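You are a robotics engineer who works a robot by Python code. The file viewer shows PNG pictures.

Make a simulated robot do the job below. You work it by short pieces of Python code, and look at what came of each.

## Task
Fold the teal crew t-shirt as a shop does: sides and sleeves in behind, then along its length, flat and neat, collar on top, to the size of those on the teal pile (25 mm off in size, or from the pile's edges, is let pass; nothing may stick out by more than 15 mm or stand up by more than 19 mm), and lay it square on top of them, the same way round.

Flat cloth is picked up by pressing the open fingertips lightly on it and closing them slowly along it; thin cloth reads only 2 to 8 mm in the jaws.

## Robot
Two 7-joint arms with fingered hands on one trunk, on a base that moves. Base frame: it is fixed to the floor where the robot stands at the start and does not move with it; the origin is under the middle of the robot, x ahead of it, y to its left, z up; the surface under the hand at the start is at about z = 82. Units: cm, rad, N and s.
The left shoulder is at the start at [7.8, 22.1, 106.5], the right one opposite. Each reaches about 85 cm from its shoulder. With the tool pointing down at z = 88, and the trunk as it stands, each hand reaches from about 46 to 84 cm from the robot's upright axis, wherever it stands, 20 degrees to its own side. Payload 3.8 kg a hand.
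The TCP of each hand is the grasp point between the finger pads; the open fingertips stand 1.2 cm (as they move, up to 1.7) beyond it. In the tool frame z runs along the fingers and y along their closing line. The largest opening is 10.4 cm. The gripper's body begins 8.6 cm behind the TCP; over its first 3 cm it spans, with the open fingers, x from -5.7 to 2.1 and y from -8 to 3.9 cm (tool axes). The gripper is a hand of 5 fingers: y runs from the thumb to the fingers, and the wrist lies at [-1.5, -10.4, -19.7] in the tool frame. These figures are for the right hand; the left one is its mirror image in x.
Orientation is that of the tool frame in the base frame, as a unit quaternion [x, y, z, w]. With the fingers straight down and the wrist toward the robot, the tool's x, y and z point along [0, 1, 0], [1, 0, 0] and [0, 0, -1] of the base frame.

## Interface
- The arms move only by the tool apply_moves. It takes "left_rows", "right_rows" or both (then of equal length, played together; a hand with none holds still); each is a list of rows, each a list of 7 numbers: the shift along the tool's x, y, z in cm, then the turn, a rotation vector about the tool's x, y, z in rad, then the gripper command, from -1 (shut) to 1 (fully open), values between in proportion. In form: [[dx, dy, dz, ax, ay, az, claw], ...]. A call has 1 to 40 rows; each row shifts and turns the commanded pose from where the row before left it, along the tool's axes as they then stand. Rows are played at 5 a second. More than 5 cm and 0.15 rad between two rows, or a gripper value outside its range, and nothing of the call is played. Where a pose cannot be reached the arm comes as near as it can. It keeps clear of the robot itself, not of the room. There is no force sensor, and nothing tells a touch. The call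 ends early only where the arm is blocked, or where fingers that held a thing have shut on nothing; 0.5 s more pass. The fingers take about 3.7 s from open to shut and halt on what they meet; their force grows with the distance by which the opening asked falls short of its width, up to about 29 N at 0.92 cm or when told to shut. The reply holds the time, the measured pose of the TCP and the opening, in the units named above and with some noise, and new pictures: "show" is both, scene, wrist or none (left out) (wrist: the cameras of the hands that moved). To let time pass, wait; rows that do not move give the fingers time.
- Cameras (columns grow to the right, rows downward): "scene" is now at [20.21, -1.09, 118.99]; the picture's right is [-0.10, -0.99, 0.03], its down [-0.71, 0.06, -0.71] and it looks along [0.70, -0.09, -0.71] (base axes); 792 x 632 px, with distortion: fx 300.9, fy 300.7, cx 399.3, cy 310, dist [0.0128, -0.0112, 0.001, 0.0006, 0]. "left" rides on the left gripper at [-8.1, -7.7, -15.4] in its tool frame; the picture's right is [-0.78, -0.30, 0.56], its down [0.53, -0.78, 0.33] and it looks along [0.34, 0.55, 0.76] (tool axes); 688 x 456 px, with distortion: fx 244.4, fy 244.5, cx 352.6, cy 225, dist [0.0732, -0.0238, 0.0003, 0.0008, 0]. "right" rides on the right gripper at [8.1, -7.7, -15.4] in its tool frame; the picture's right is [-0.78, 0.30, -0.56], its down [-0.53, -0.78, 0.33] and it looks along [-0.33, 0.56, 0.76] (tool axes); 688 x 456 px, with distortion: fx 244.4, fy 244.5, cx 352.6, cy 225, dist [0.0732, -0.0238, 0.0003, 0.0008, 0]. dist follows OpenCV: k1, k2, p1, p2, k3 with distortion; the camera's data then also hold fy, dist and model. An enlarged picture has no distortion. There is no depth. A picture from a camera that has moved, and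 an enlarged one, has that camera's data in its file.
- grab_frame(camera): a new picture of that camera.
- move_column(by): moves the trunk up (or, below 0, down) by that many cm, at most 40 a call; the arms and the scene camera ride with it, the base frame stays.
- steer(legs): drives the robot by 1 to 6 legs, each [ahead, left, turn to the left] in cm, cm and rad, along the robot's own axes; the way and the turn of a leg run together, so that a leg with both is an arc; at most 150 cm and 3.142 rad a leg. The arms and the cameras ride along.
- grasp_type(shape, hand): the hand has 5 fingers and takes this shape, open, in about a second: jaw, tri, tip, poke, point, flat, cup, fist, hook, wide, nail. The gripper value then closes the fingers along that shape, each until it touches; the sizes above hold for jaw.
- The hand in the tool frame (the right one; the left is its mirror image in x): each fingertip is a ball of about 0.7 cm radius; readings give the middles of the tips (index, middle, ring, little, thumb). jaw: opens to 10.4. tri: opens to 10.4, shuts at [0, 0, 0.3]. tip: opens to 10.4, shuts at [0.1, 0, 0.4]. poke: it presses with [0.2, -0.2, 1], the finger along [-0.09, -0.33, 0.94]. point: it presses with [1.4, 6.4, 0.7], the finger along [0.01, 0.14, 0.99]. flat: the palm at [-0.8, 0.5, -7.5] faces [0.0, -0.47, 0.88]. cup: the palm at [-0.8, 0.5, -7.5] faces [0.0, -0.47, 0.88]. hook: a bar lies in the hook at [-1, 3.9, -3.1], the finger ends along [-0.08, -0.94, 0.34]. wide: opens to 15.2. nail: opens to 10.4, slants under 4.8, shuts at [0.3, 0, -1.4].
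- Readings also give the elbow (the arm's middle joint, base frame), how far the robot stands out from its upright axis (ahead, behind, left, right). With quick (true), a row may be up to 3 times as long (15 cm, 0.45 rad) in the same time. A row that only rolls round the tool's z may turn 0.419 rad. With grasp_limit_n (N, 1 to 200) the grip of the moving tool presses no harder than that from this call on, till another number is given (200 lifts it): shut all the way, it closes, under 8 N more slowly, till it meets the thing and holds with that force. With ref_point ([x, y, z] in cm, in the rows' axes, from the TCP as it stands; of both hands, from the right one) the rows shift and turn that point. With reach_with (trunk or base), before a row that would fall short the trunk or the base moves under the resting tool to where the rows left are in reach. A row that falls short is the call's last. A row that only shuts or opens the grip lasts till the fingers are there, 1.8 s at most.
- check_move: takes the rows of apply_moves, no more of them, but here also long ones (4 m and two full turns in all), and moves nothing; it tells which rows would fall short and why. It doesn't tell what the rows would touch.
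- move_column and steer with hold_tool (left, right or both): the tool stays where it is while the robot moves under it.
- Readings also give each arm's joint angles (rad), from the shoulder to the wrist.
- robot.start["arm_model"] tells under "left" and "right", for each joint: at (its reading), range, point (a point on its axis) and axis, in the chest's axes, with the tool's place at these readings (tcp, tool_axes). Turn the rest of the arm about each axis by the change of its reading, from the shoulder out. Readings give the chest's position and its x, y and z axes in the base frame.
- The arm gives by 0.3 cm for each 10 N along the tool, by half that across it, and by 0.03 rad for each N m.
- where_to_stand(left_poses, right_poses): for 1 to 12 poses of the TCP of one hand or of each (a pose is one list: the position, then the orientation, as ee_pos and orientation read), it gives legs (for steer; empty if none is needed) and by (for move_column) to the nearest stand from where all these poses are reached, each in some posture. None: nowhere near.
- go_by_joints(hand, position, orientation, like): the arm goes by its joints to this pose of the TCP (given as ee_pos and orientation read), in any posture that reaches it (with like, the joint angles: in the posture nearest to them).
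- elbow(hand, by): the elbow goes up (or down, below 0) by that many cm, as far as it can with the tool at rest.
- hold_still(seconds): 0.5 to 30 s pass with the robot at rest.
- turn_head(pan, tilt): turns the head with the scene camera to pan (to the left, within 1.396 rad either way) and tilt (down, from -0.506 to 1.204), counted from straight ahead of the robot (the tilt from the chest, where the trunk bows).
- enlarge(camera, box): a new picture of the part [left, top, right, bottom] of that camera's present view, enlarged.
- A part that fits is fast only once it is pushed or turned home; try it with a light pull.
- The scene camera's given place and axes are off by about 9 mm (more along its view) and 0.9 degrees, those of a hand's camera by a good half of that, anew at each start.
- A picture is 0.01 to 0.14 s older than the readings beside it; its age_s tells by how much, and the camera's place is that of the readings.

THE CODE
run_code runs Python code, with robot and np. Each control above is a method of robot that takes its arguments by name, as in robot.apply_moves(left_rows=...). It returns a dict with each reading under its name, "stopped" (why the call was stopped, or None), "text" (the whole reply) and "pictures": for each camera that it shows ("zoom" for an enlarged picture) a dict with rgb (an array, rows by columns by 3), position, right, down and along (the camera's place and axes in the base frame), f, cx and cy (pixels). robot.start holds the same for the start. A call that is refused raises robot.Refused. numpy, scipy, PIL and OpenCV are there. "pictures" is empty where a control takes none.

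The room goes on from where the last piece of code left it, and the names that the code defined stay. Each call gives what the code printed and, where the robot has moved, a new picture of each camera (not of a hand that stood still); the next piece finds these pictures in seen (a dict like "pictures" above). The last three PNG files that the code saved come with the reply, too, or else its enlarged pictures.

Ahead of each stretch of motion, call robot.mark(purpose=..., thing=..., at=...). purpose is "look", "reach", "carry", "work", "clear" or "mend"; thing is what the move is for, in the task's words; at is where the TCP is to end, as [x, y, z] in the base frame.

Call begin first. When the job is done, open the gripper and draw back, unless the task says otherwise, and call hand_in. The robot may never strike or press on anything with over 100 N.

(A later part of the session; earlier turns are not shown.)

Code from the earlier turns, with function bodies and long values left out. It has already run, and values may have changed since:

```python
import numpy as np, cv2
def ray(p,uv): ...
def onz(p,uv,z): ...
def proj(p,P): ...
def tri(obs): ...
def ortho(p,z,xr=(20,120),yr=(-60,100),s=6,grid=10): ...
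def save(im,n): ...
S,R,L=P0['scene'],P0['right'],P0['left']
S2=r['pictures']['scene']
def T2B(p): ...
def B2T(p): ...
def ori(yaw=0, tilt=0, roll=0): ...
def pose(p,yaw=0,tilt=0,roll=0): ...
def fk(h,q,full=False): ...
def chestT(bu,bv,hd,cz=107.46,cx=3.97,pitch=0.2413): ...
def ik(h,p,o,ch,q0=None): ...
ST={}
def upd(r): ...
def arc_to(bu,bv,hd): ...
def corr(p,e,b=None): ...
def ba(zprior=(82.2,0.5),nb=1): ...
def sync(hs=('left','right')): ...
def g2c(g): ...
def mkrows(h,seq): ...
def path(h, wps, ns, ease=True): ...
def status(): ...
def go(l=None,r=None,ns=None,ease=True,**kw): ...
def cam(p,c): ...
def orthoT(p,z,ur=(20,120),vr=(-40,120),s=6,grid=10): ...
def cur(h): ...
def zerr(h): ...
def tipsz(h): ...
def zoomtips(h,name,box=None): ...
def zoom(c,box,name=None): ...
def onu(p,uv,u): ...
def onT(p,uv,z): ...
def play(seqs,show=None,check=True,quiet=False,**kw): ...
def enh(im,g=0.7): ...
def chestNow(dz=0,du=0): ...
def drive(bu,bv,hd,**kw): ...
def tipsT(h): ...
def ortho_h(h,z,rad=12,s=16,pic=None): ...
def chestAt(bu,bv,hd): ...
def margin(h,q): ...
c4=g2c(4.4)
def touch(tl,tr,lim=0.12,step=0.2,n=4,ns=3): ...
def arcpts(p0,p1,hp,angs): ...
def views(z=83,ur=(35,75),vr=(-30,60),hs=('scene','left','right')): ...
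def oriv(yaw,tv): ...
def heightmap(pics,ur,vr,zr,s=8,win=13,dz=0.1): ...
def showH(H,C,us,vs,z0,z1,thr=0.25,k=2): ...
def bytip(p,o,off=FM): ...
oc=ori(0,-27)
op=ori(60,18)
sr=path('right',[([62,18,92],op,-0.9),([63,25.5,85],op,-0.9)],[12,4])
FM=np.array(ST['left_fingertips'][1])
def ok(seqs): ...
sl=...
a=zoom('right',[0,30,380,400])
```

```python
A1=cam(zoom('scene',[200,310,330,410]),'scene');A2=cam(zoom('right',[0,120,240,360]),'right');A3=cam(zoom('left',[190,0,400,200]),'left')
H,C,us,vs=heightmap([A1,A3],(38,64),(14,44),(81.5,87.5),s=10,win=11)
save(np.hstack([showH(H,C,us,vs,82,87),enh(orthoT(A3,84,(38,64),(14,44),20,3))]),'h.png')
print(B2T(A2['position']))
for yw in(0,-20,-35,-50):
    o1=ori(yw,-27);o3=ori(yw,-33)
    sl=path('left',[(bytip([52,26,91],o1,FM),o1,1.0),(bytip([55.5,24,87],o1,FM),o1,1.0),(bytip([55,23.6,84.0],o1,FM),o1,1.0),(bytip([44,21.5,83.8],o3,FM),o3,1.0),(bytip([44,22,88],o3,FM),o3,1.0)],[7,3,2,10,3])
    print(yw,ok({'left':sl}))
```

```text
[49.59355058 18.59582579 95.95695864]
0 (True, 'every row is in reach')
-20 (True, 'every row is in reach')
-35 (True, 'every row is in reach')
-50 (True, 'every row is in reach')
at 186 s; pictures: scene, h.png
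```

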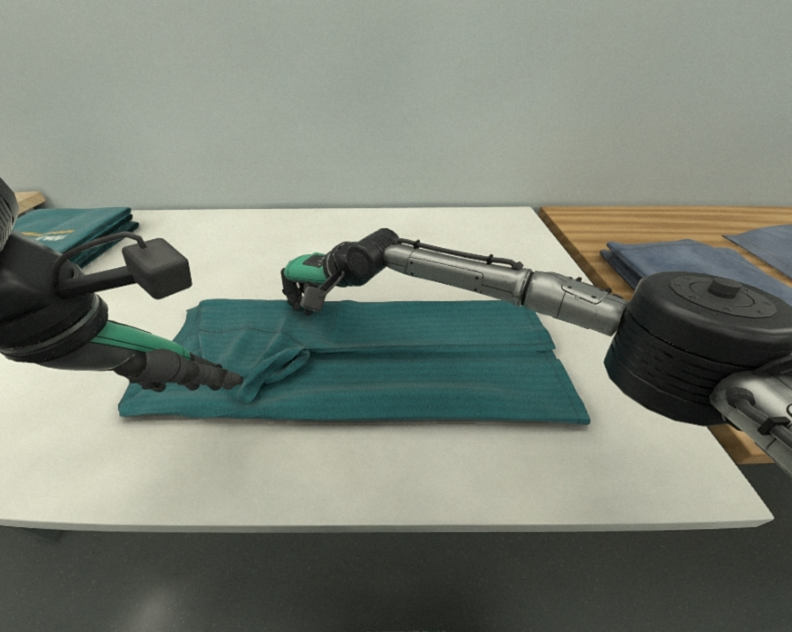

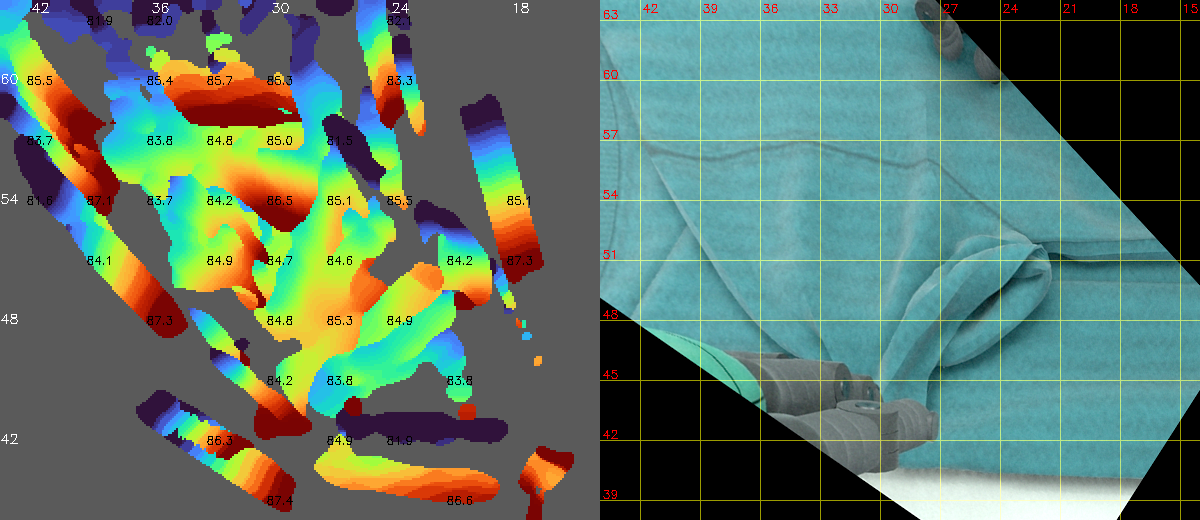

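```python
o1=ori(-45,-27);o3=ori(-35,-30)
go(l=[(bytip([50,27,90],o1,FM),o1,1.0),(bytip([55.3,23.8,87],o1,FM),o1,1.0),(bytip([55,23.4,84.0],o1,FM),o1,1.0),(bytip([43.5,21.8,83.8],o3,FM),o3,1.0),(bytip([43.5,24,89],o3,FM),o3,1.0)],ns=[7,4,2,11,4])
a=zoom('scene',[170,280,360,410]);save(enh(a['rgb']),'z2.png')
a=zoom('right',[0,30,380,400]);save(enh(a['rgb']),'z1.png')
```

```text
left at [34.49 29.06 92.56] err [-0.03  0.12  0.08] rot [-0.003 -0.002 -0.009] gap 0.0 tipz [89.97 89.11 89.79 91.78 93.83]
right at [63.08 25.4  83.68] err [ 0.08 -0.1   0.23] rot [ 0.001 -0.002 -0.   ] gap 0.53 tipz [83.62 83.68 84.09 85.29 83.09]
at 192 s; pictures: scene, left, z2.png, z1.png
```

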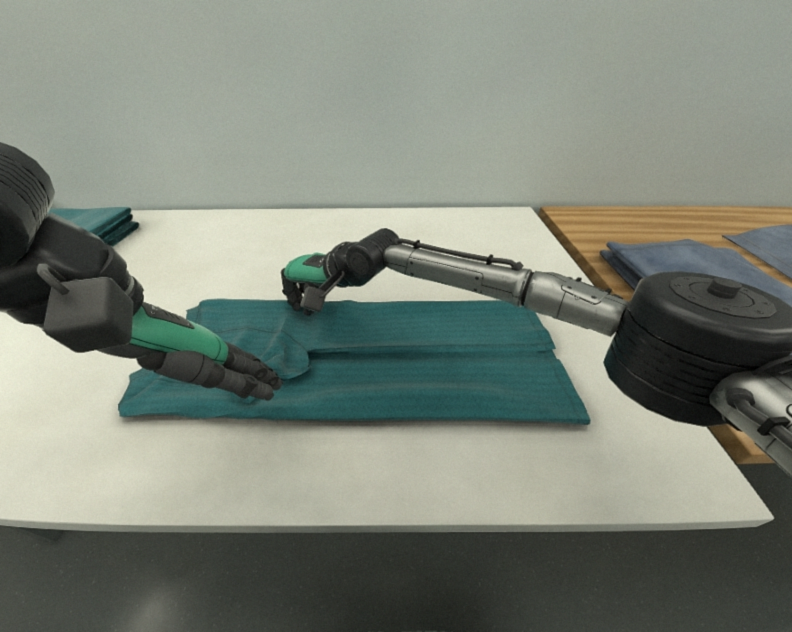

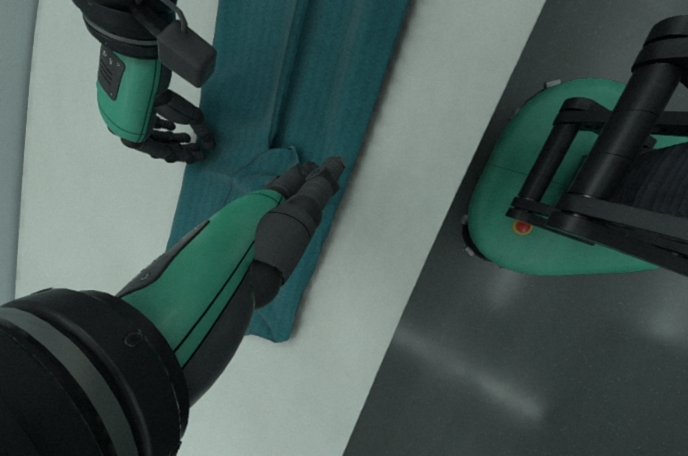

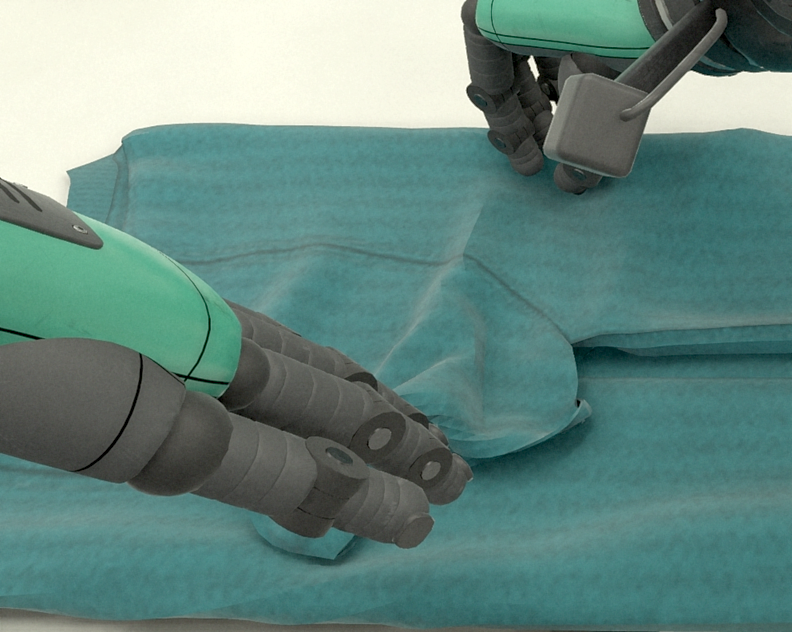

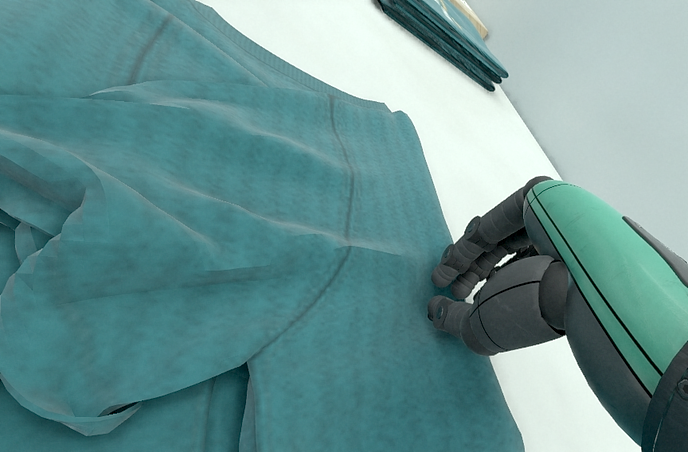

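```python
robot.mark(purpose='work',thing='teal crew t-shirt, press the sleeve flat',at=list(T2B([46,27,83.5])))
of=ori(-55,24)
sl=path('left',[(bytip([45,24,91],ori(-42,-10),FM),ori(-42,-10),1.0),(bytip([50,22,88.5],of,FM),of,1.0),(bytip([50.3,21.8,84.2],of,FM),of,1.0)],[4,8,5])
sr=path('right',[([63,24,89],op,-0.9),([60,0,95],ori(30,8),c4),([57,-10,96],ori(20,0),c4)],[4,8,5])
print(ok({'left':sl,'right':sr}))
play({'left':sl,'right':sr})
print(tipsT('left').round(1))
go(l=[(bytip([50.3,21.8,83.35],of,FM),of,1.0),(bytip([50.3,21.8,83.3],of,FM),of,1.0)],ns=[2,2],ease=False)
print(tipsT('left').round(1))
```

```text
(True, 'every row is in reach')
left at [44.3  28.43 78.07] err [-0.05  0.04  0.07] rot [-0.    -0.001 -0.002] gap 0.0 tipz [84.29 84.28 84.17 84.06 84.69]
right at [ 57.   -10.1   96.03] err [ 0.   -0.1   0.03] rot [-0.004 -0.005 -0.001] gap 4.21 tipz [95.61 95.58 96.03 97.27 95.76]
[[47.8 21.4 84.3]
 [50.2 21.8 84.3]
 [51.5 23.8 84.2]
 [51.8 27.2 84.1]
 [42.9 23.4 84.7]]
left at [44.35 28.41 77.31] err [0.   0.03 0.21] rot [-0.    -0.001 -0.002] gap 0.0 tipz [83.53 83.52 83.49 83.68 83.93]
right at [ 57.   -10.09  96.02] err [-0.   -0.09  0.02] rot [-0.004 -0.005 -0.001] gap 4.21 tipz [95.6  95.57 96.02 97.26 95.75]
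[[47.8 21.4 83.5]
 [50.3 21.8 83.5]
 [51.7 23.7 83.5]
 [52.  27.1 83.7]
 [42.9 23.4 83.9]]
at 197 s; pictures: scene, right, left
```

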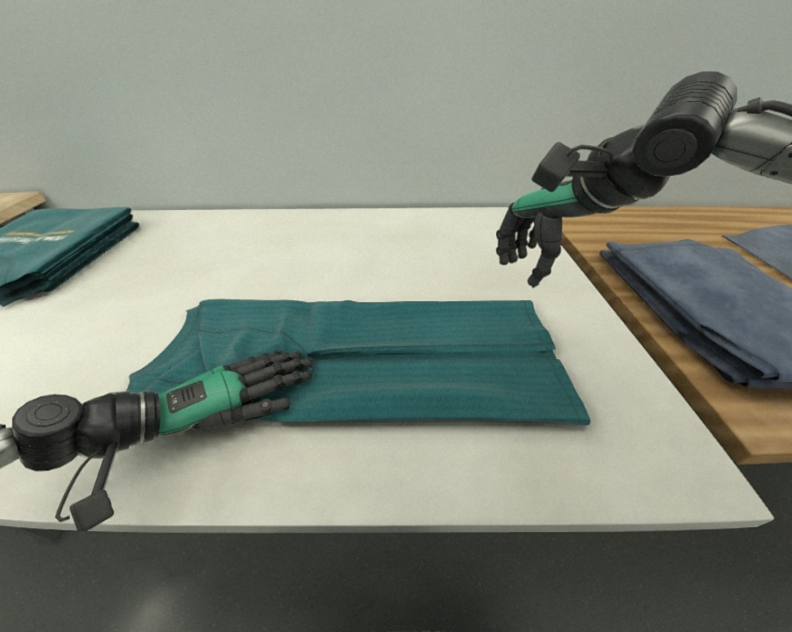

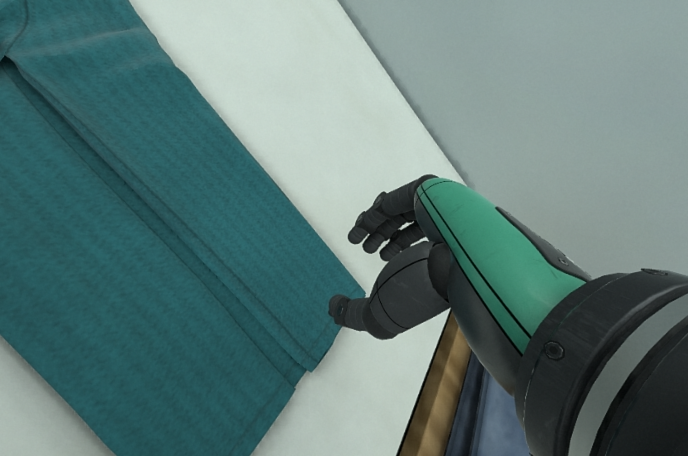

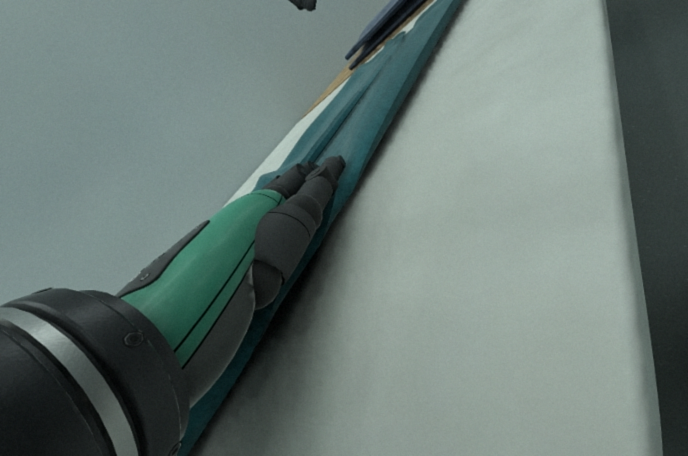

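```python
robot.mark(purpose='clear',thing='teal crew t-shirt',at=list(T2B([50,22,98])))
go(l=[(bytip([50.3,21.8,88],of,FM),of,1.0),([47,25,93],ori(-25,12),1.0),([50,20,98],ori(0,0),1.0)],ns=[3,6,5])
r=upd(robot.grasp_type(shape='jaw',hand='left'));sync()
P,im=views();save(im,'o1.png')
A1=cam(zoom('scene',[110,270,370,440]),'scene');save(enh(A1['rgb']),'z2.png')
A3=cam(zoom('left',[200,170,500,420]),'left');save(enh(A3['rgb']),'z1.png')
```

```text
left at [49.93 19.97 98.09] err [-0.07 -0.03  0.09] rot [ 0.001  0.002 -0.001] gap 0.0 tipz [100.59  99.95 100.45 101.49 102.88]
right at [ 57.04 -10.11  96.  ] err [ 0.04 -0.11  0.  ] rot [-0.004 -0.005 -0.001] gap 4.21 tipz [95.58 95.55 96.   97.24 95.73]
at 201 s; pictures: scene, left, o1.png, z2.png, z1.png
```

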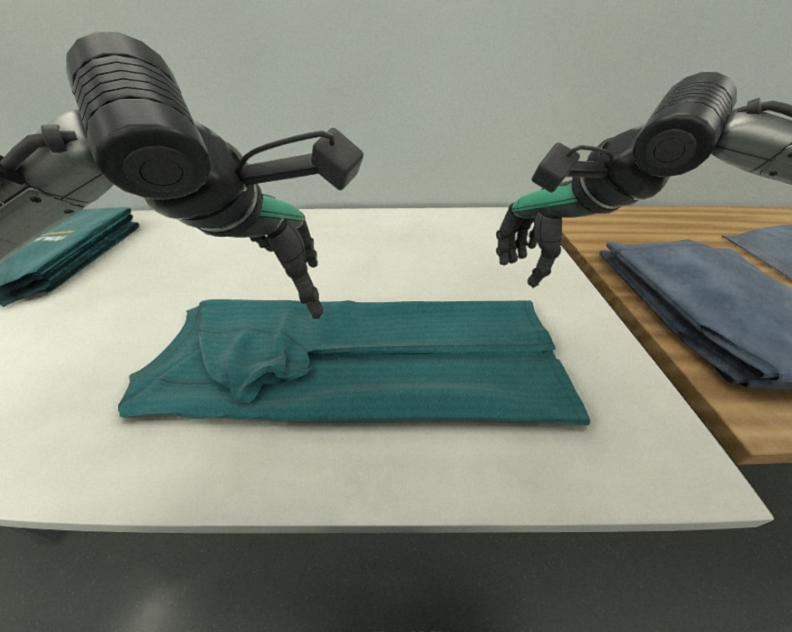

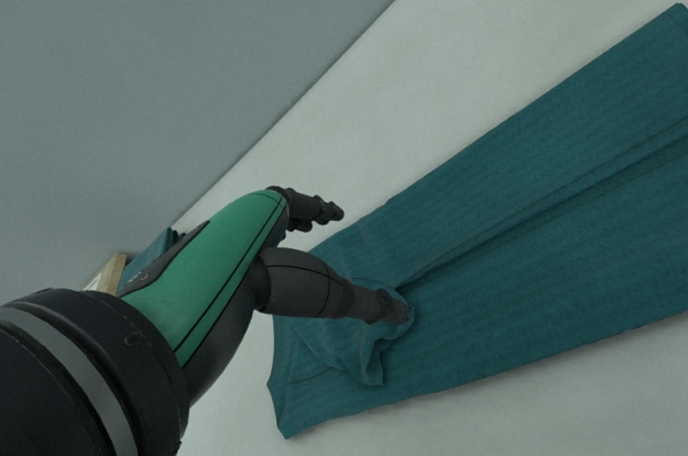

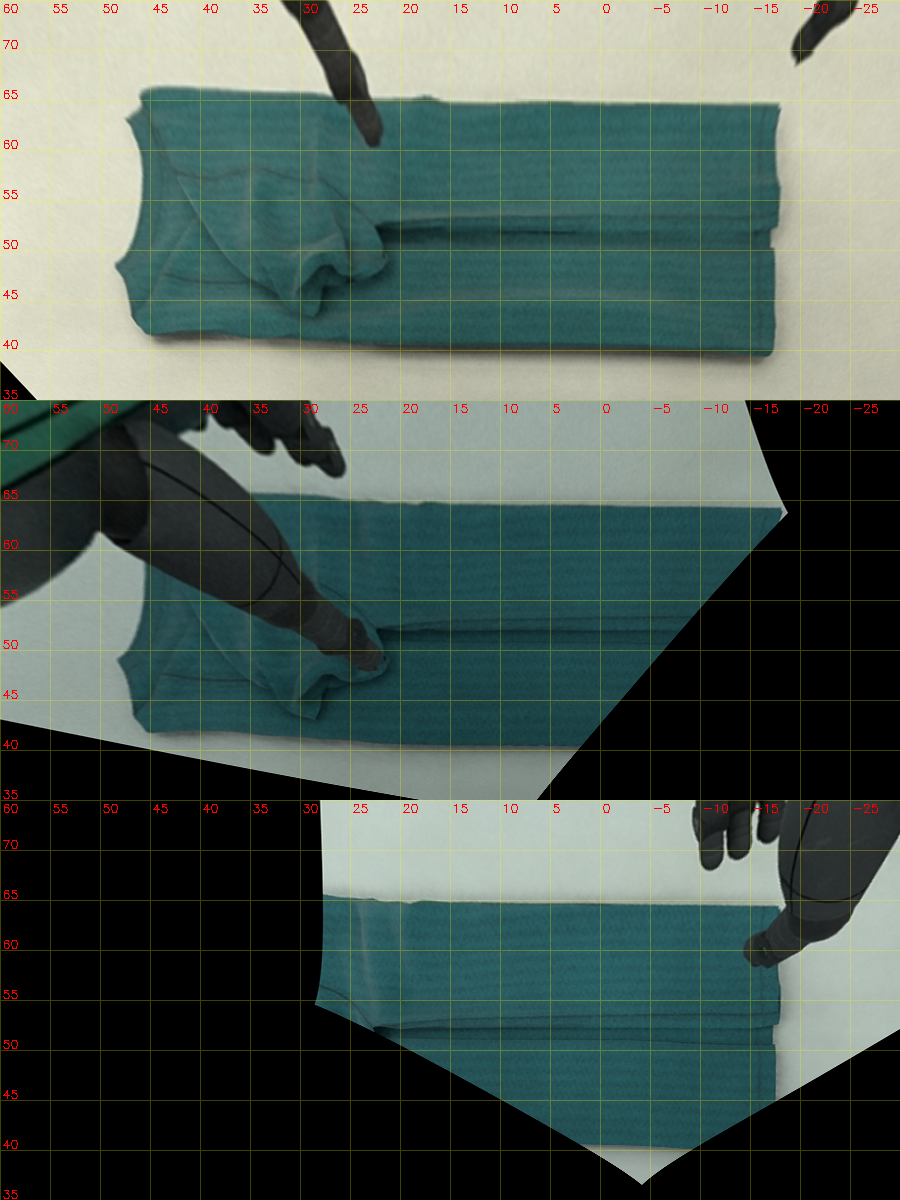

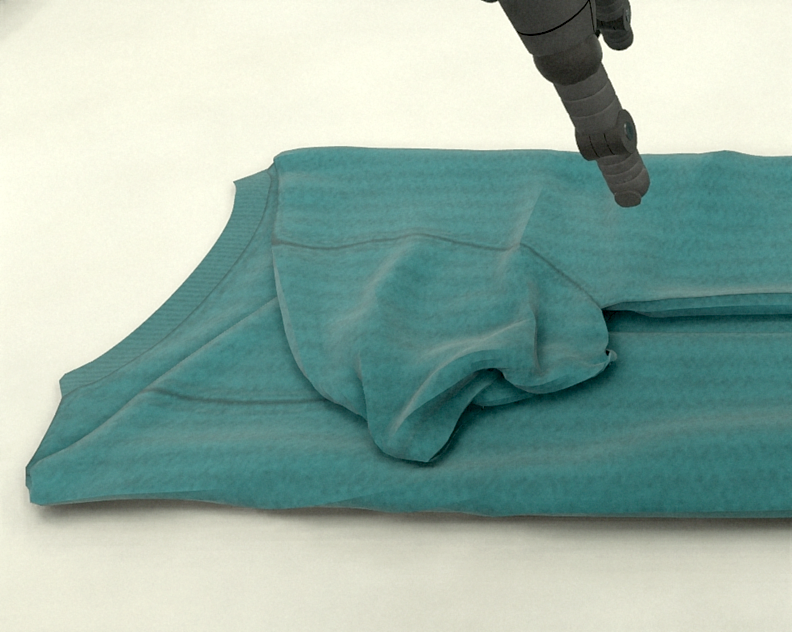

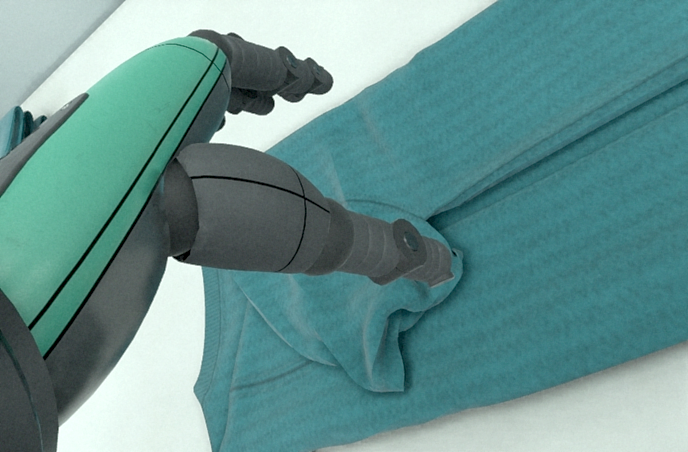

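```python
QL=np.array([1.8,1.1,-1.5,1.8,1.15,-1.1,0.7]);QR=QL.copy()
def best(h,p,o,ch):
    out=[]
    for q0 in(QL,np.array([1.3,0.5,-1.0,1.6,0.8,-1.1,1.2]),np.array([1.9,1.3,-1.6,1.6,1.4,-1.0,0.0])):
        q,e=ik(h,p,o,ch,q0);out.append((e>0.1,e if e>0.1 else -margin(h,q).min(),q,e))
        if e<0.1 and margin(h,q).min()>0.25: break
    out.sort(key=lambda t:(t[0],t[1]));return out[0][2],out[0][3]
def test(bu,bv,hd,poses):
    ch=chestAt(bu,bv,hd);res=[]
    for h,p,o in poses:
        q,e=best(h,p,o,ch);res.append(round(-e,1) if e>0.1 else round(float(margin(h,q).min()),2))
    return res
st=[('left',[44.5,-14.5,83.5],ori(78)),('right',[59.5,-15,83.5],ori(102)),('left',[45,2,104],ori(78)),('right',[60,2,104],ori(102))]
md=[('left',[44,15.5,84],ori(82)),('right',[62,15.5,84],ori(98)),('left',[44,15.5,120],ori(82,25)),('right',[62,15.5,120],ori(98,25))]
en=[('left',[45,25,104],ori(78)),('right',[60,25,104],ori(102)),('left',[46,43,85],ori(78,-10)),('right',[61,43,85],ori(102,-10)),('left',[46,48,85],ori(78,0)),('right',[61,48,85],ori(102,0))]
for hd in(25,40,55):
    for bv in(-50,-40,-30,-20,-10,0,10):
        print(hd,bv,test(6,bv,hd,st) if bv<0 else '',test(6,bv,hd,md) if -40<bv<10 else '',test(6,bv,hd,en) if bv>-30 else '')
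```

```text
25 -50 [0.11, 0.5, 0.13, np.float64(-7.8)]  
25 -40 [0.05, 0.89, 0.05, np.float64(-2.5)]  
25 -30 [0.05, 0.86, 0.05, 0.51] [0.23, np.float64(-3.5), 0.05, np.float64(-3.7)] 
25 -20 [0.09, 0.69, 0.09, 0.56] [0.07, 0.44, np.float64(-0.7), 0.39] [0.05, np.float64(-4.0), 0.56, np.float64(-16.2), 0.65, np.float64(-18.4)]
25 -10 [np.float64(-3.8), 0.62, 0.15, 0.52] [0.05, 0.85, np.float64(-3.1), 0.68] [0.05, 0.35, 0.42, np.float64(-9.5), 0.47, np.float64(-11.1)]
25 0  [0.05, 0.92, np.float64(-5.3), 0.61] [0.07, 0.57, 0.29, np.float64(-3.6), 0.28, np.float64(-4.8)]
25 10   [0.14, 0.54, 0.23, 0.41, 0.14, 0.26]
40 -50 [0.18, 0.97, 0.27, np.float64(-3.7)]  
40 -40 [0.07, 0.84, 0.17, 0.59]  
40 -30 [0.05, 0.61, 0.13, 0.6] [0.26, 0.5, 0.05, 0.2] 
40 -20 [np.float64(-2.7), 0.49, 0.15, 0.58] [0.14, 0.96, 0.05, 0.75] [0.2, 0.17, 0.62, np.float64(-11.2), 0.72, np.float64(-12.9)]
40 -10 [np.float64(-8.8), 0.47, 0.13, 0.56] [0.05, 0.92, 0.05, 0.7] [0.14, 0.61, 0.47, np.float64(-5.0), 0.53, np.float64(-6.4)]
40 0  [0.05, 0.69, np.float64(-3.1), 0.64] [0.14, 0.59, 0.34, 0.45, 0.35, np.float64(-0.6)]
40 10   [0.16, 0.57, 0.3, 0.78, 0.22, 0.88]
55 -50 [0.26, 0.89, 0.35, 0.32]  
55 -40 [0.17, 0.61, 0.3, 0.62]  
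55 -30 [np.float64(-2.1), 0.44, 0.23, 0.61] [0.36, 0.99, 0.19, 0.78] 
55 -20 [np.float64(-7.5), 0.37, 0.1, 0.6] [0.25, 0.96, 0.06, 0.74] [0.25, 0.62, np.float64(-0.7), np.float64(-6.8), np.float64(-1.0), np.float64(-8.3)]
55 -10 [np.float64(-12.7), 0.2, np.float64(-3.1), 0.51] [0.14, 0.68, np.float64(-0.2), 0.7] [0.24, 0.61, 0.43, np.float64(-0.9), 0.46, np.float64(-2.1)]
55 0  [np.float64(-2.3), 0.51, np.float64(-3.9), 0.61] [0.16, 0.6, 0.43, 0.8, 0.46, 0.94]
55 10   [np.float64(-1.8), 0.55, 0.31, 0.84, 0.3, 1.0]
at 201 s; pictures: none, as the robot has not moved
```

```python
print(onT(S,[(140,416)],0).round(1),onT(S2,[(350,410)],0).round(1))
def test(bu,bv,hd,poses):
    ch=chestAt(bu,bv,hd);res=[]
    for h,p,o in poses:
        q,e=best(h,p,o,ch);res.append(round(-float(e),1) if e>0.1 else round(float(margin(h,q).min()),2))
    return res
pl=[('left',[44.5,-14.5,83.5],ori(-90)),('left',[45,0,102],ori(-90,5)),('left',[45,14,106],ori(-90,10)),('left',[46,30,101],ori(-90,15)),('left',[46,43,85],ori(-90,20)),('left',[46,49,85],ori(-90,0))]
pr=[('right',[59.5,-15,83.5],ori(90)),('right',[60,0,102],ori(90,5)),('right',[60,14,106],ori(90,10)),('right',[61,30,101],ori(90,5)),('right',[61,43,85],ori(90,0)),('right',[61,48,85],ori(90,0))]
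for bu,bv,hd in[(10,14,0),(12,16,0),(14,16,0),(12,12,10),(12,8,20),(10,18,10),(8,10,20)]:
    print(bu,bv,hd,test(bu,bv,hd,pl),test(bu,bv,hd,pr))
```

```text
[[ 43.9 120.    0. ]] [[ 46.1 120.4   0. ]]
10 14 0 [0.24, 0.57, 0.34, 0.28, 0.38, 0.48] [0.67, 0.51, 0.63, 0.53, -0.2, -3.2]
12 16 0 [0.17, 0.57, 0.3, 0.2, 0.4, 0.37] [0.68, 0.51, 0.63, 0.62, 0.19, -1.3]
14 16 0 [0.17, 0.51, 0.24, 0.13, 0.34, 0.31] [0.71, 0.54, 0.65, 0.65, 0.22, -0.6]
12 12 10 [0.11, 0.58, 0.4, 0.36, 0.36, 0.57] [0.64, 0.6, 0.67, 0.78, 0.32, 0.08]
12 8 20 [0.05, 0.5, 0.52, 0.55, 0.51, 0.49] [0.48, 0.46, 0.56, 0.82, 0.47, 0.24]
10 18 10 [-3.3, 0.38, 0.54, 0.39, 0.44, 0.51] [0.66, 0.53, 0.64, 0.75, 0.52, 0.33]
8 10 20 [-2.1, 0.39, 0.65, 0.53, 0.5, 0.47] [0.67, 0.63, 0.7, 0.78, 0.49, 0.25]
at 201 s; pictures: none, as the robot has not moved
```

```python
robot.mark(purpose='reach',thing='teal crew t-shirt, hem',at=list(T2B([44,-15.7,83.4])))
r=drive(12.5,12.5,8);sync()
oL=ori(-90,-6);oR=ori(90,6)
sl=path('left',[([50,8,97],ori(-55),c4),([44,-13,92],oL,c4),([44,-15.7,87],oL,c4)],[10,8,3])
sr=path('right',[([65,-8,97],ori(60),c4),([60,-15.5,92],oR,c4),([59.5,-15.9,87],oR,c4)],[10,8,3])
k,t=ok({'left':sl,'right':sr});print(t)
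if k: play({'left':sl,'right':sr})
print(ST['left_joint angles'],B2T(ST['left_elbow']),ST['right_joint angles'],B2T(ST['right_elbow']))
```

```text
base [12.49 13.14] 8.65 None
left at [60.17 32.9  97.99] err [-0.03 -0.73 -0.06] rot [ 0.001  0.002 -0.005] gap 10.37 tipz [97.69 97.6  97.95 99.93 97.69]
right at [71.68  4.23 95.97] err [-0.15 -0.76 -0.05] rot [ 0.     0.002 -0.004] gap 4.21 tipz [95.54 95.52 95.97 97.2  95.71]
every row is in reach
left at [ 43.96 -15.77  87.05] err [-0.04 -0.07  0.05] rot [ 0.004 -0.001 -0.004] gap 4.49 tipz [86.35 86.32 86.76 87.97 87.08]
right at [ 59.42 -15.95  86.97] err [-0.08 -0.05 -0.03] rot [ 0.001  0.003 -0.002] gap 4.21 tipz [86.86 86.82 87.26 88.48 86.39]
[1.852, -0.408, -1.58, 1.361, 1.592, -1.016, 0.054] [ 44.12715772  25.43470173 108.19      ] [1.784, 1.62, -1.592, 1.817, 2.288, -1.306, -1.34] [ 29.07481077 -36.68876366 106.89      ]
at 208 s; pictures: scene, right, left
```

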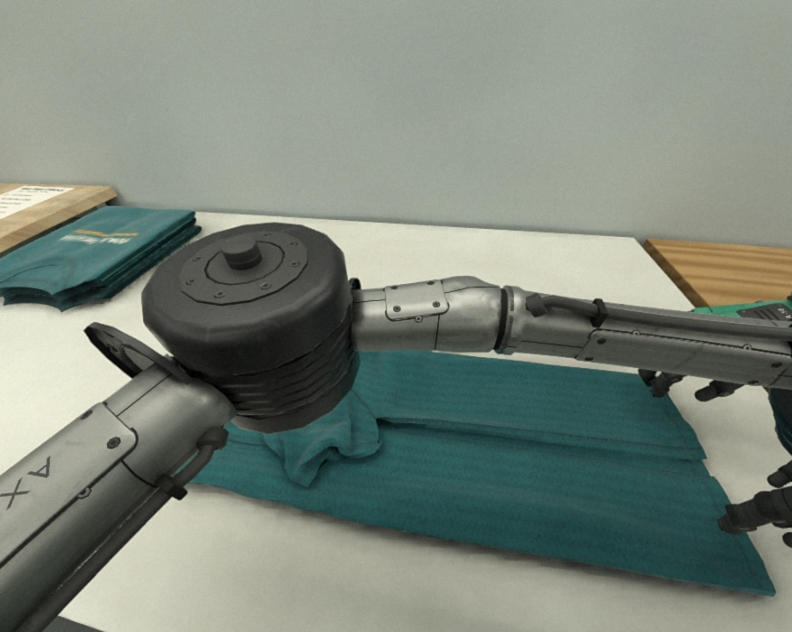

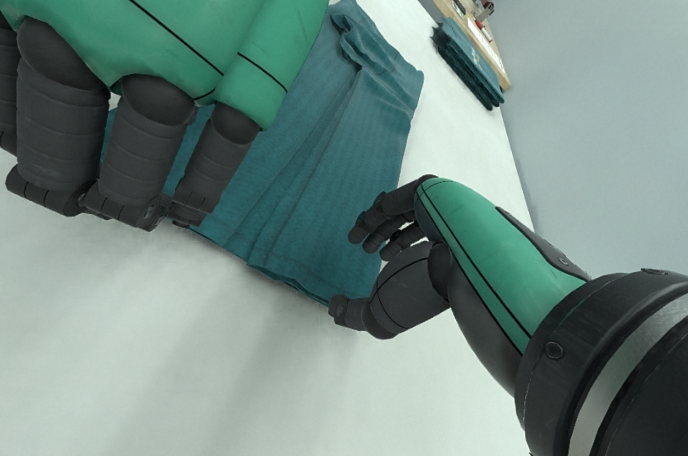

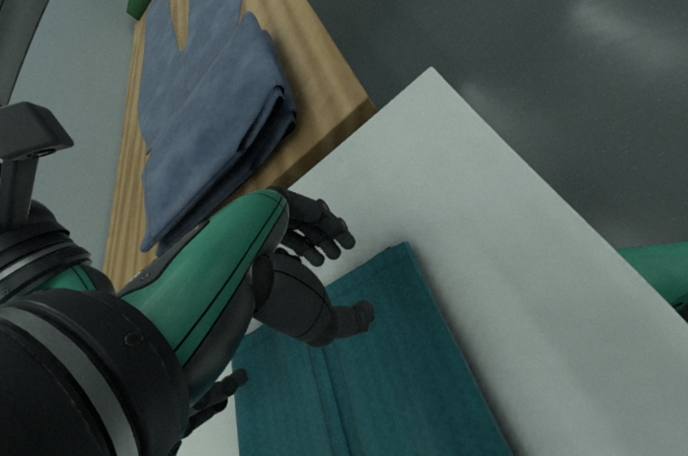

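```python
sync()
save(np.hstack([ortho_h('left',82.6),ortho_h('right',82.6)]),'o1.png')
Z7r=zoom('scene',[0,185,210,345]);save(enh(Z7r['rgb'],0.9),'z1.png')
a=zoom('right',[160,190,400,350]);save(enh(a['rgb']),'z2.png')
S18,L18,R18=cam(seen['scene'],'scene'),cam(seen['left'],'left'),cam(seen['right'],'right')
for n,o in {'nearcorner':[(S18,(775,594)),(L18,(407,241))],'flap2':[(S18,(706,459)),(R18,(276,279))]}.items():
    X,e=tri(o);print(n,B2T(X).round(1),e)
```

```text
nearcorner [ 39.5 -16.6  83.6] [np.float64(0.08), np.float64(0.08)]
flap2 [ 54.1 -18.2  82.3] [np.float64(1.24), np.float64(1.24)]
at 208 s; pictures: o1.png, z1.png, z2.png
```

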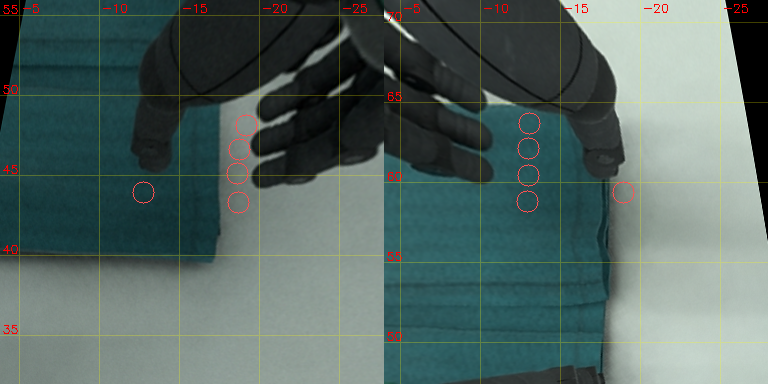

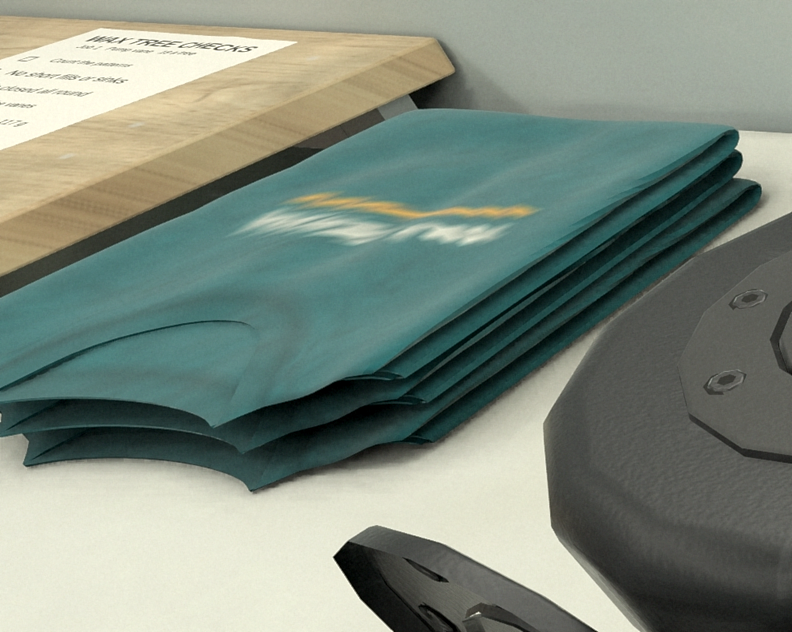

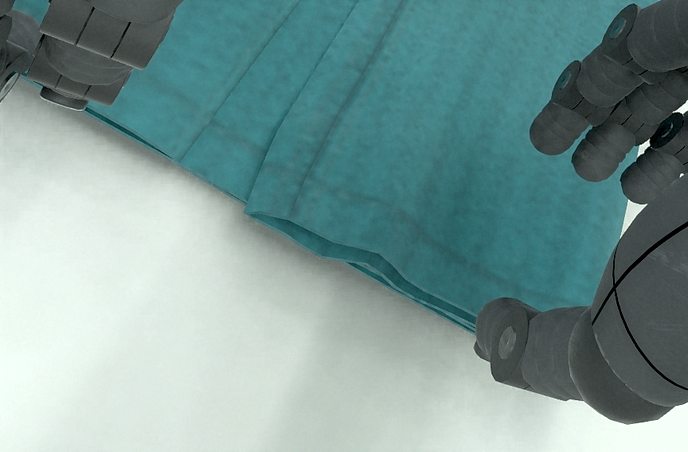

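```python
Z0={'left':0.03,'right':0.0}
touch([44,-15.3,83.5],[59.5,-15.8,83.4],lim=0.12,step=0.17,n=4)
print(tipsT('left').round(2),tipsT('right').round(2))
go(l=[(cur('left'),None,-1)],r=[(cur('right'),None,-1)],ns=[10],ease=False,check=False)
print(ST['left_fingertips'],ST['right_fingertips'])
a=zoomtips('left',None);save(enh(a['rgb']),'z1.png');a=zoomtips('right',None,[160,170,420,370]);save(enh(a['rgb']),'z2.png')
```

```text
left at [ 44.02 -15.35  83.59] err [ 0.02 -0.05  0.09] rot [-0.005  0.003  0.   ] gap 4.35 tipz [82.91 82.87 83.3  84.52 83.61]
right at [ 59.58 -15.79  83.51] err [0.08 0.01 0.11] rot [-0.003 -0.005 -0.002] gap 4.35 tipz [83.39 83.35 83.8  85.03 82.94]
left at [ 43.95 -15.42  83.54] err [-0.05 -0.12  0.21] rot [-0.007  0.003  0.   ] gap 4.35 tipz [82.87 82.83 83.26 84.47 83.55]
right at [ 59.58 -15.79  83.5 ] err [0.08 0.01 0.27] rot [-0.005 -0.005  0.   ] gap 4.37 tipz [83.37 83.34 83.78 85.02 82.94]
[[ 43.4  -18.18  82.87]
 [ 45.13 -18.24  82.83]
 [ 46.6  -18.42  83.26]
 [ 48.13 -18.81  84.47]
 [ 43.92 -12.37  83.55]] [[ 58.99 -12.78  83.37]
 [ 60.64 -12.85  83.34]
 [ 62.33 -12.83  83.78]
 [ 63.83 -12.89  85.02]
 [ 59.54 -18.78  82.94]]
left at [ 44.13 -15.34  83.37] err [ 0.13 -0.04  0.04] rot [-0.004  0.001  0.   ] gap 0.76 tipz [82.86 83.04 83.19 84.47 83.44]
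right at [ 59.56 -15.76  83.44] err [0.06 0.04 0.21] rot [ 0.    -0.002 -0.   ] gap 0.78 tipz [83.16 83.28 83.4  84.72 83.28]
[[-0.88, 1.26, 0.38], [1.15, 1.04, 0.22], [2.71, 0.73, 0.1], [4.33, 0.94, -1.21], [-0.29, -0.31, -0.04]] [[0.74, 1.16, 0.41], [-1.25, 1.06, 0.27], [-2.84, 0.79, 0.12], [-4.27, 0.93, -1.19], [0.21, -0.56, 0.1]]
at 213 s; pictures: scene, right, left, z1.png, z2.png
```

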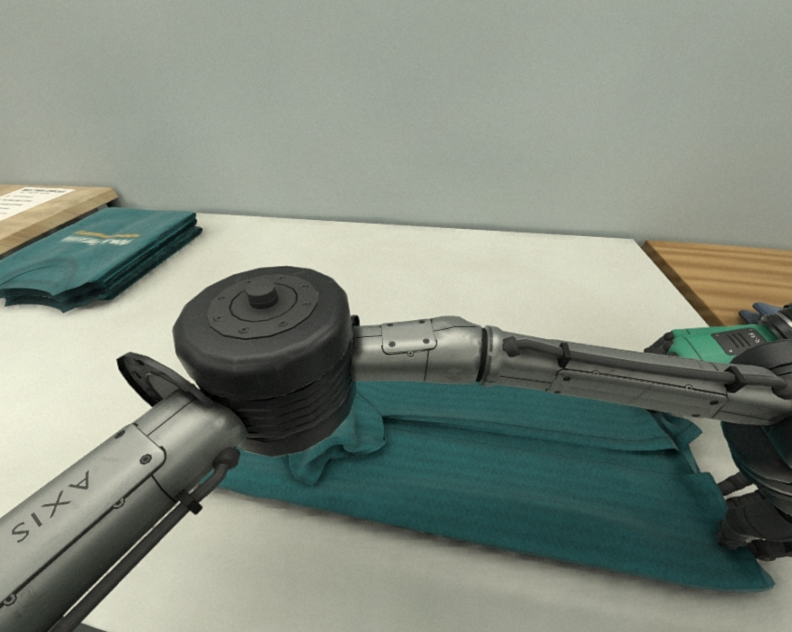

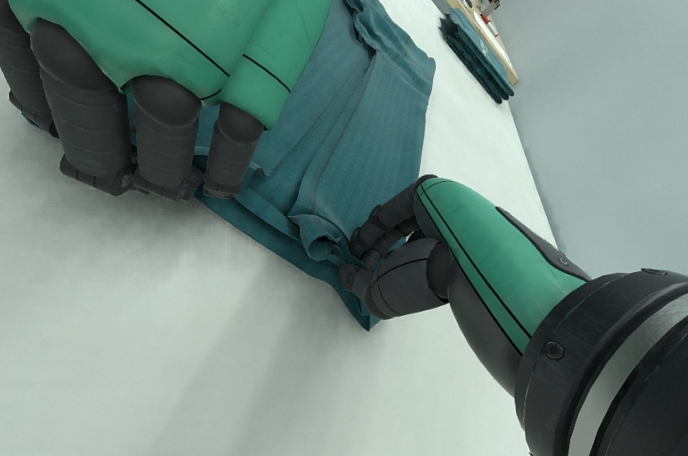

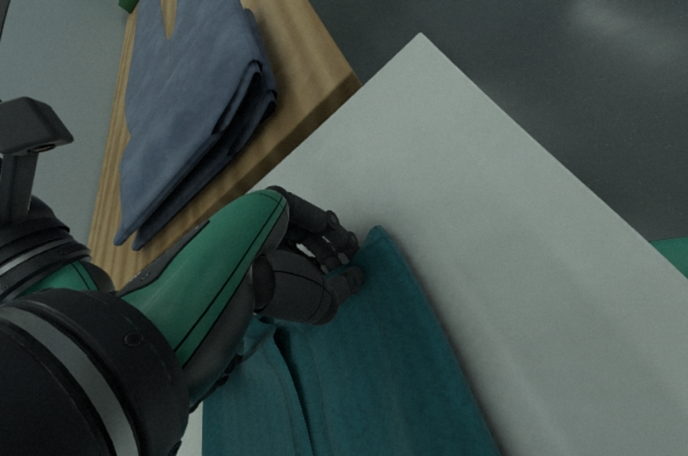

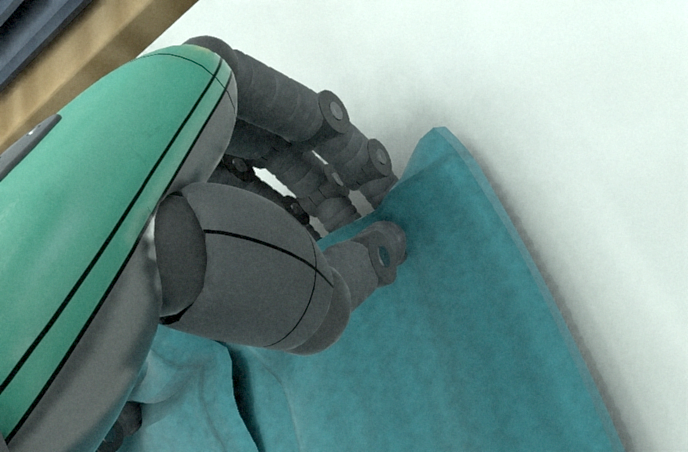

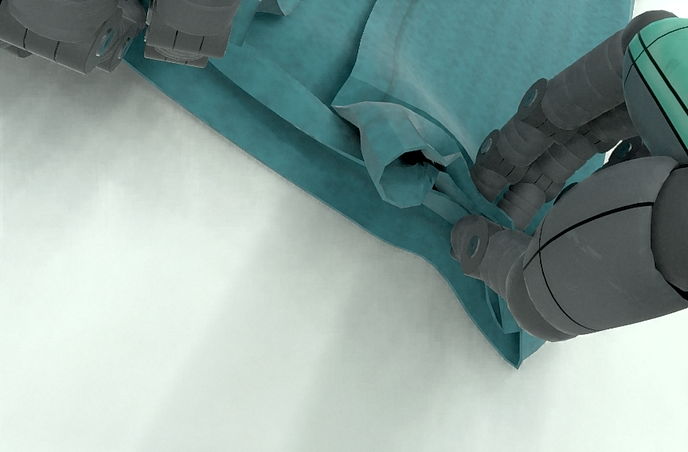

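```python
robot.mark(purpose='work',thing='teal crew t-shirt, fold along its length',at=list(T2B([46,42,85])))
go(l=[([44,-14.8,86.5],oL,-1),([44.1,-12,93],ori(-90,-3),-1)],r=[([59.6,-15.3,86.5],oR,-1),([59.8,-12.5,93],ori(90,6),-1)],ns=[3,4])
print(ST['left_fingertips'],ST['right_fingertips'])
a=zoom('left',[200,130,560,456]);save(enh(a['rgb']),'z1.png');a=zoom('right',[100,120,460,400]);save(enh(a['rgb']),'z2.png')
```

```text
left at [ 44.17 -11.97  92.94] err [ 0.07  0.03 -0.06] rot [ 0.001 -0.002  0.008] gap 0.05 tipz [92.33 92.56 92.94 94.15 92.8 ]
right at [ 59.73 -12.45  93.05] err [-0.07  0.05  0.05] rot [ 0.002 -0.006  0.006] gap 0.09 tipz [92.67 92.69 93.02 94.32 92.76]
[[-0.73, 1.31, 0.54], [1.2, 0.72, 0.34], [2.77, 0.32, -0.01], [4.31, 0.39, -1.22], [-0.27, -0.25, 0.15]] [[0.71, 1.18, 0.51], [-1.22, 0.98, 0.47], [-2.83, 0.37, 0.09], [-4.22, 0.39, -1.21], [0.24, -0.63, 0.22]]
at 216 s; pictures: scene, right, left, z1.png, z2.png
```

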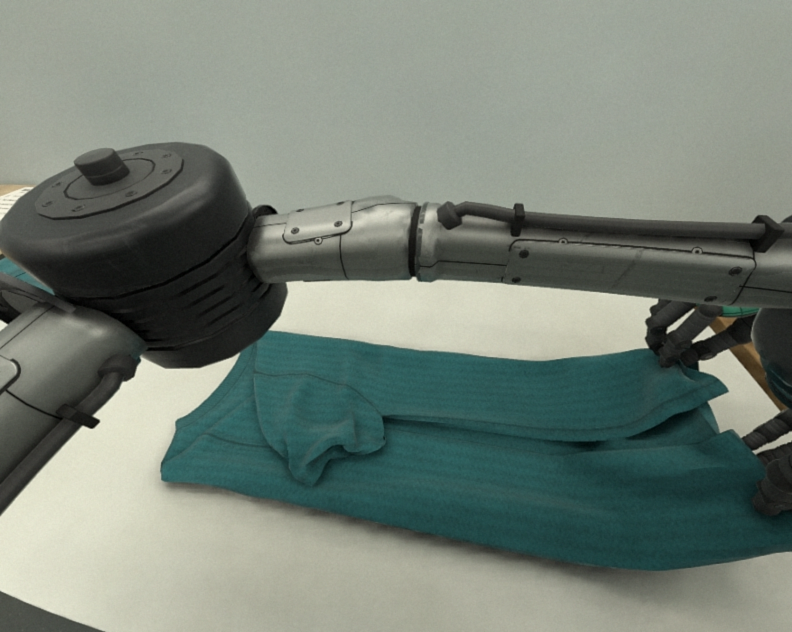

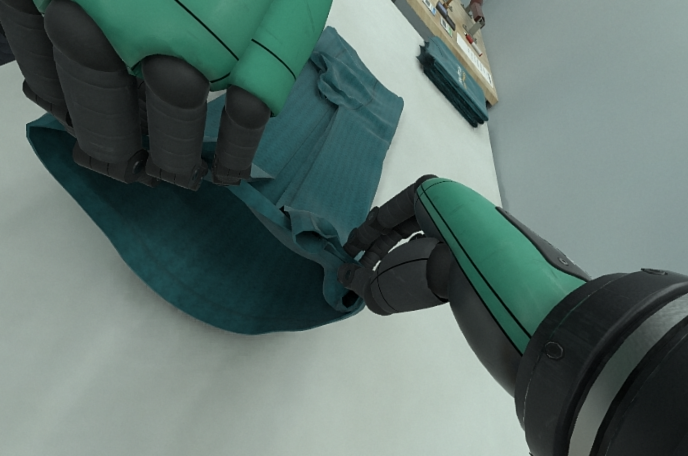

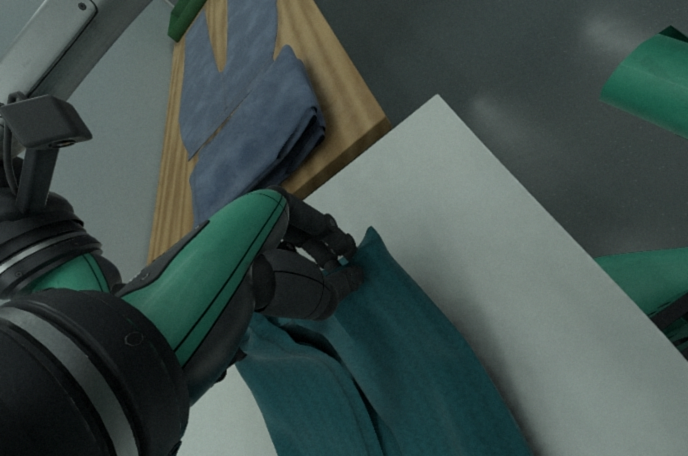

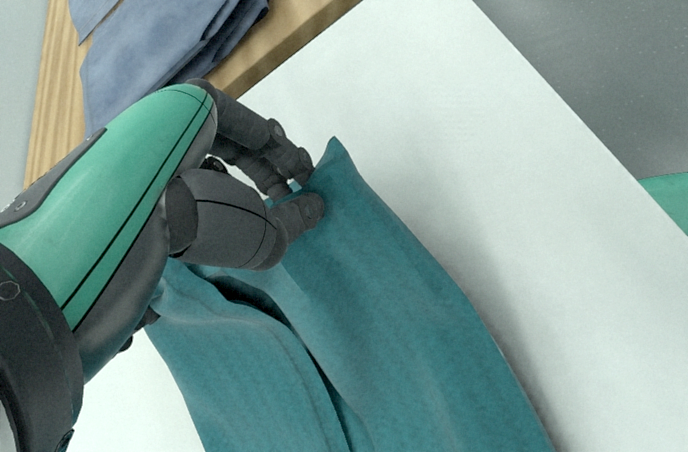

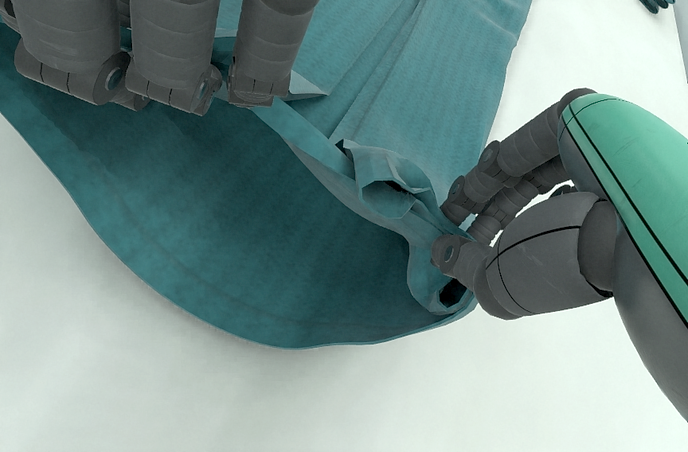

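```python
for tr in(-22,-16,-10,-4):
    sl=path('left',[([44.3,-4,99],ori(-90,6),-1),([44.6,10,102],ori(-90,18),-1),([45,24,99],ori(-90,26),-1),([45.2,32.5,92.5],ori(-90,28),-1)],[6,8,8,6])
    sr=path('right',[([60,-4.4,99],ori(90,-3),-1),([60.3,9.6,102],ori(90,tr*0.7),-1),([60.7,23.6,99],ori(90,tr),-1),([60.9,32.1,92.5],ori(90,tr),-1)],[6,8,8,6])
    k,t=ok({'left':sl,'right':sr});print(tr,t[:200])
    if k: break
play({'left':sl,'right':sr})
P,im=views(z=82.5,ur=(32,72),vr=(-10,60));save(im,'o1.png')
```

```text
-22 every row is in reach
left at [45.03 32.53 92.34] err [-0.17  0.03 -0.16] rot [-0.005 -0.004  0.006] gap 0.0 tipz [92.48 92.32 92.41 93.61 92.32]
right at [60.75 32.16 92.48] err [-0.15  0.06 -0.02] rot [ 0.001 -0.006  0.002] gap 0.07 tipz [91.64 91.69 92.37 93.48 92.59]
at 222 s; pictures: scene, right, left, o1.png
```

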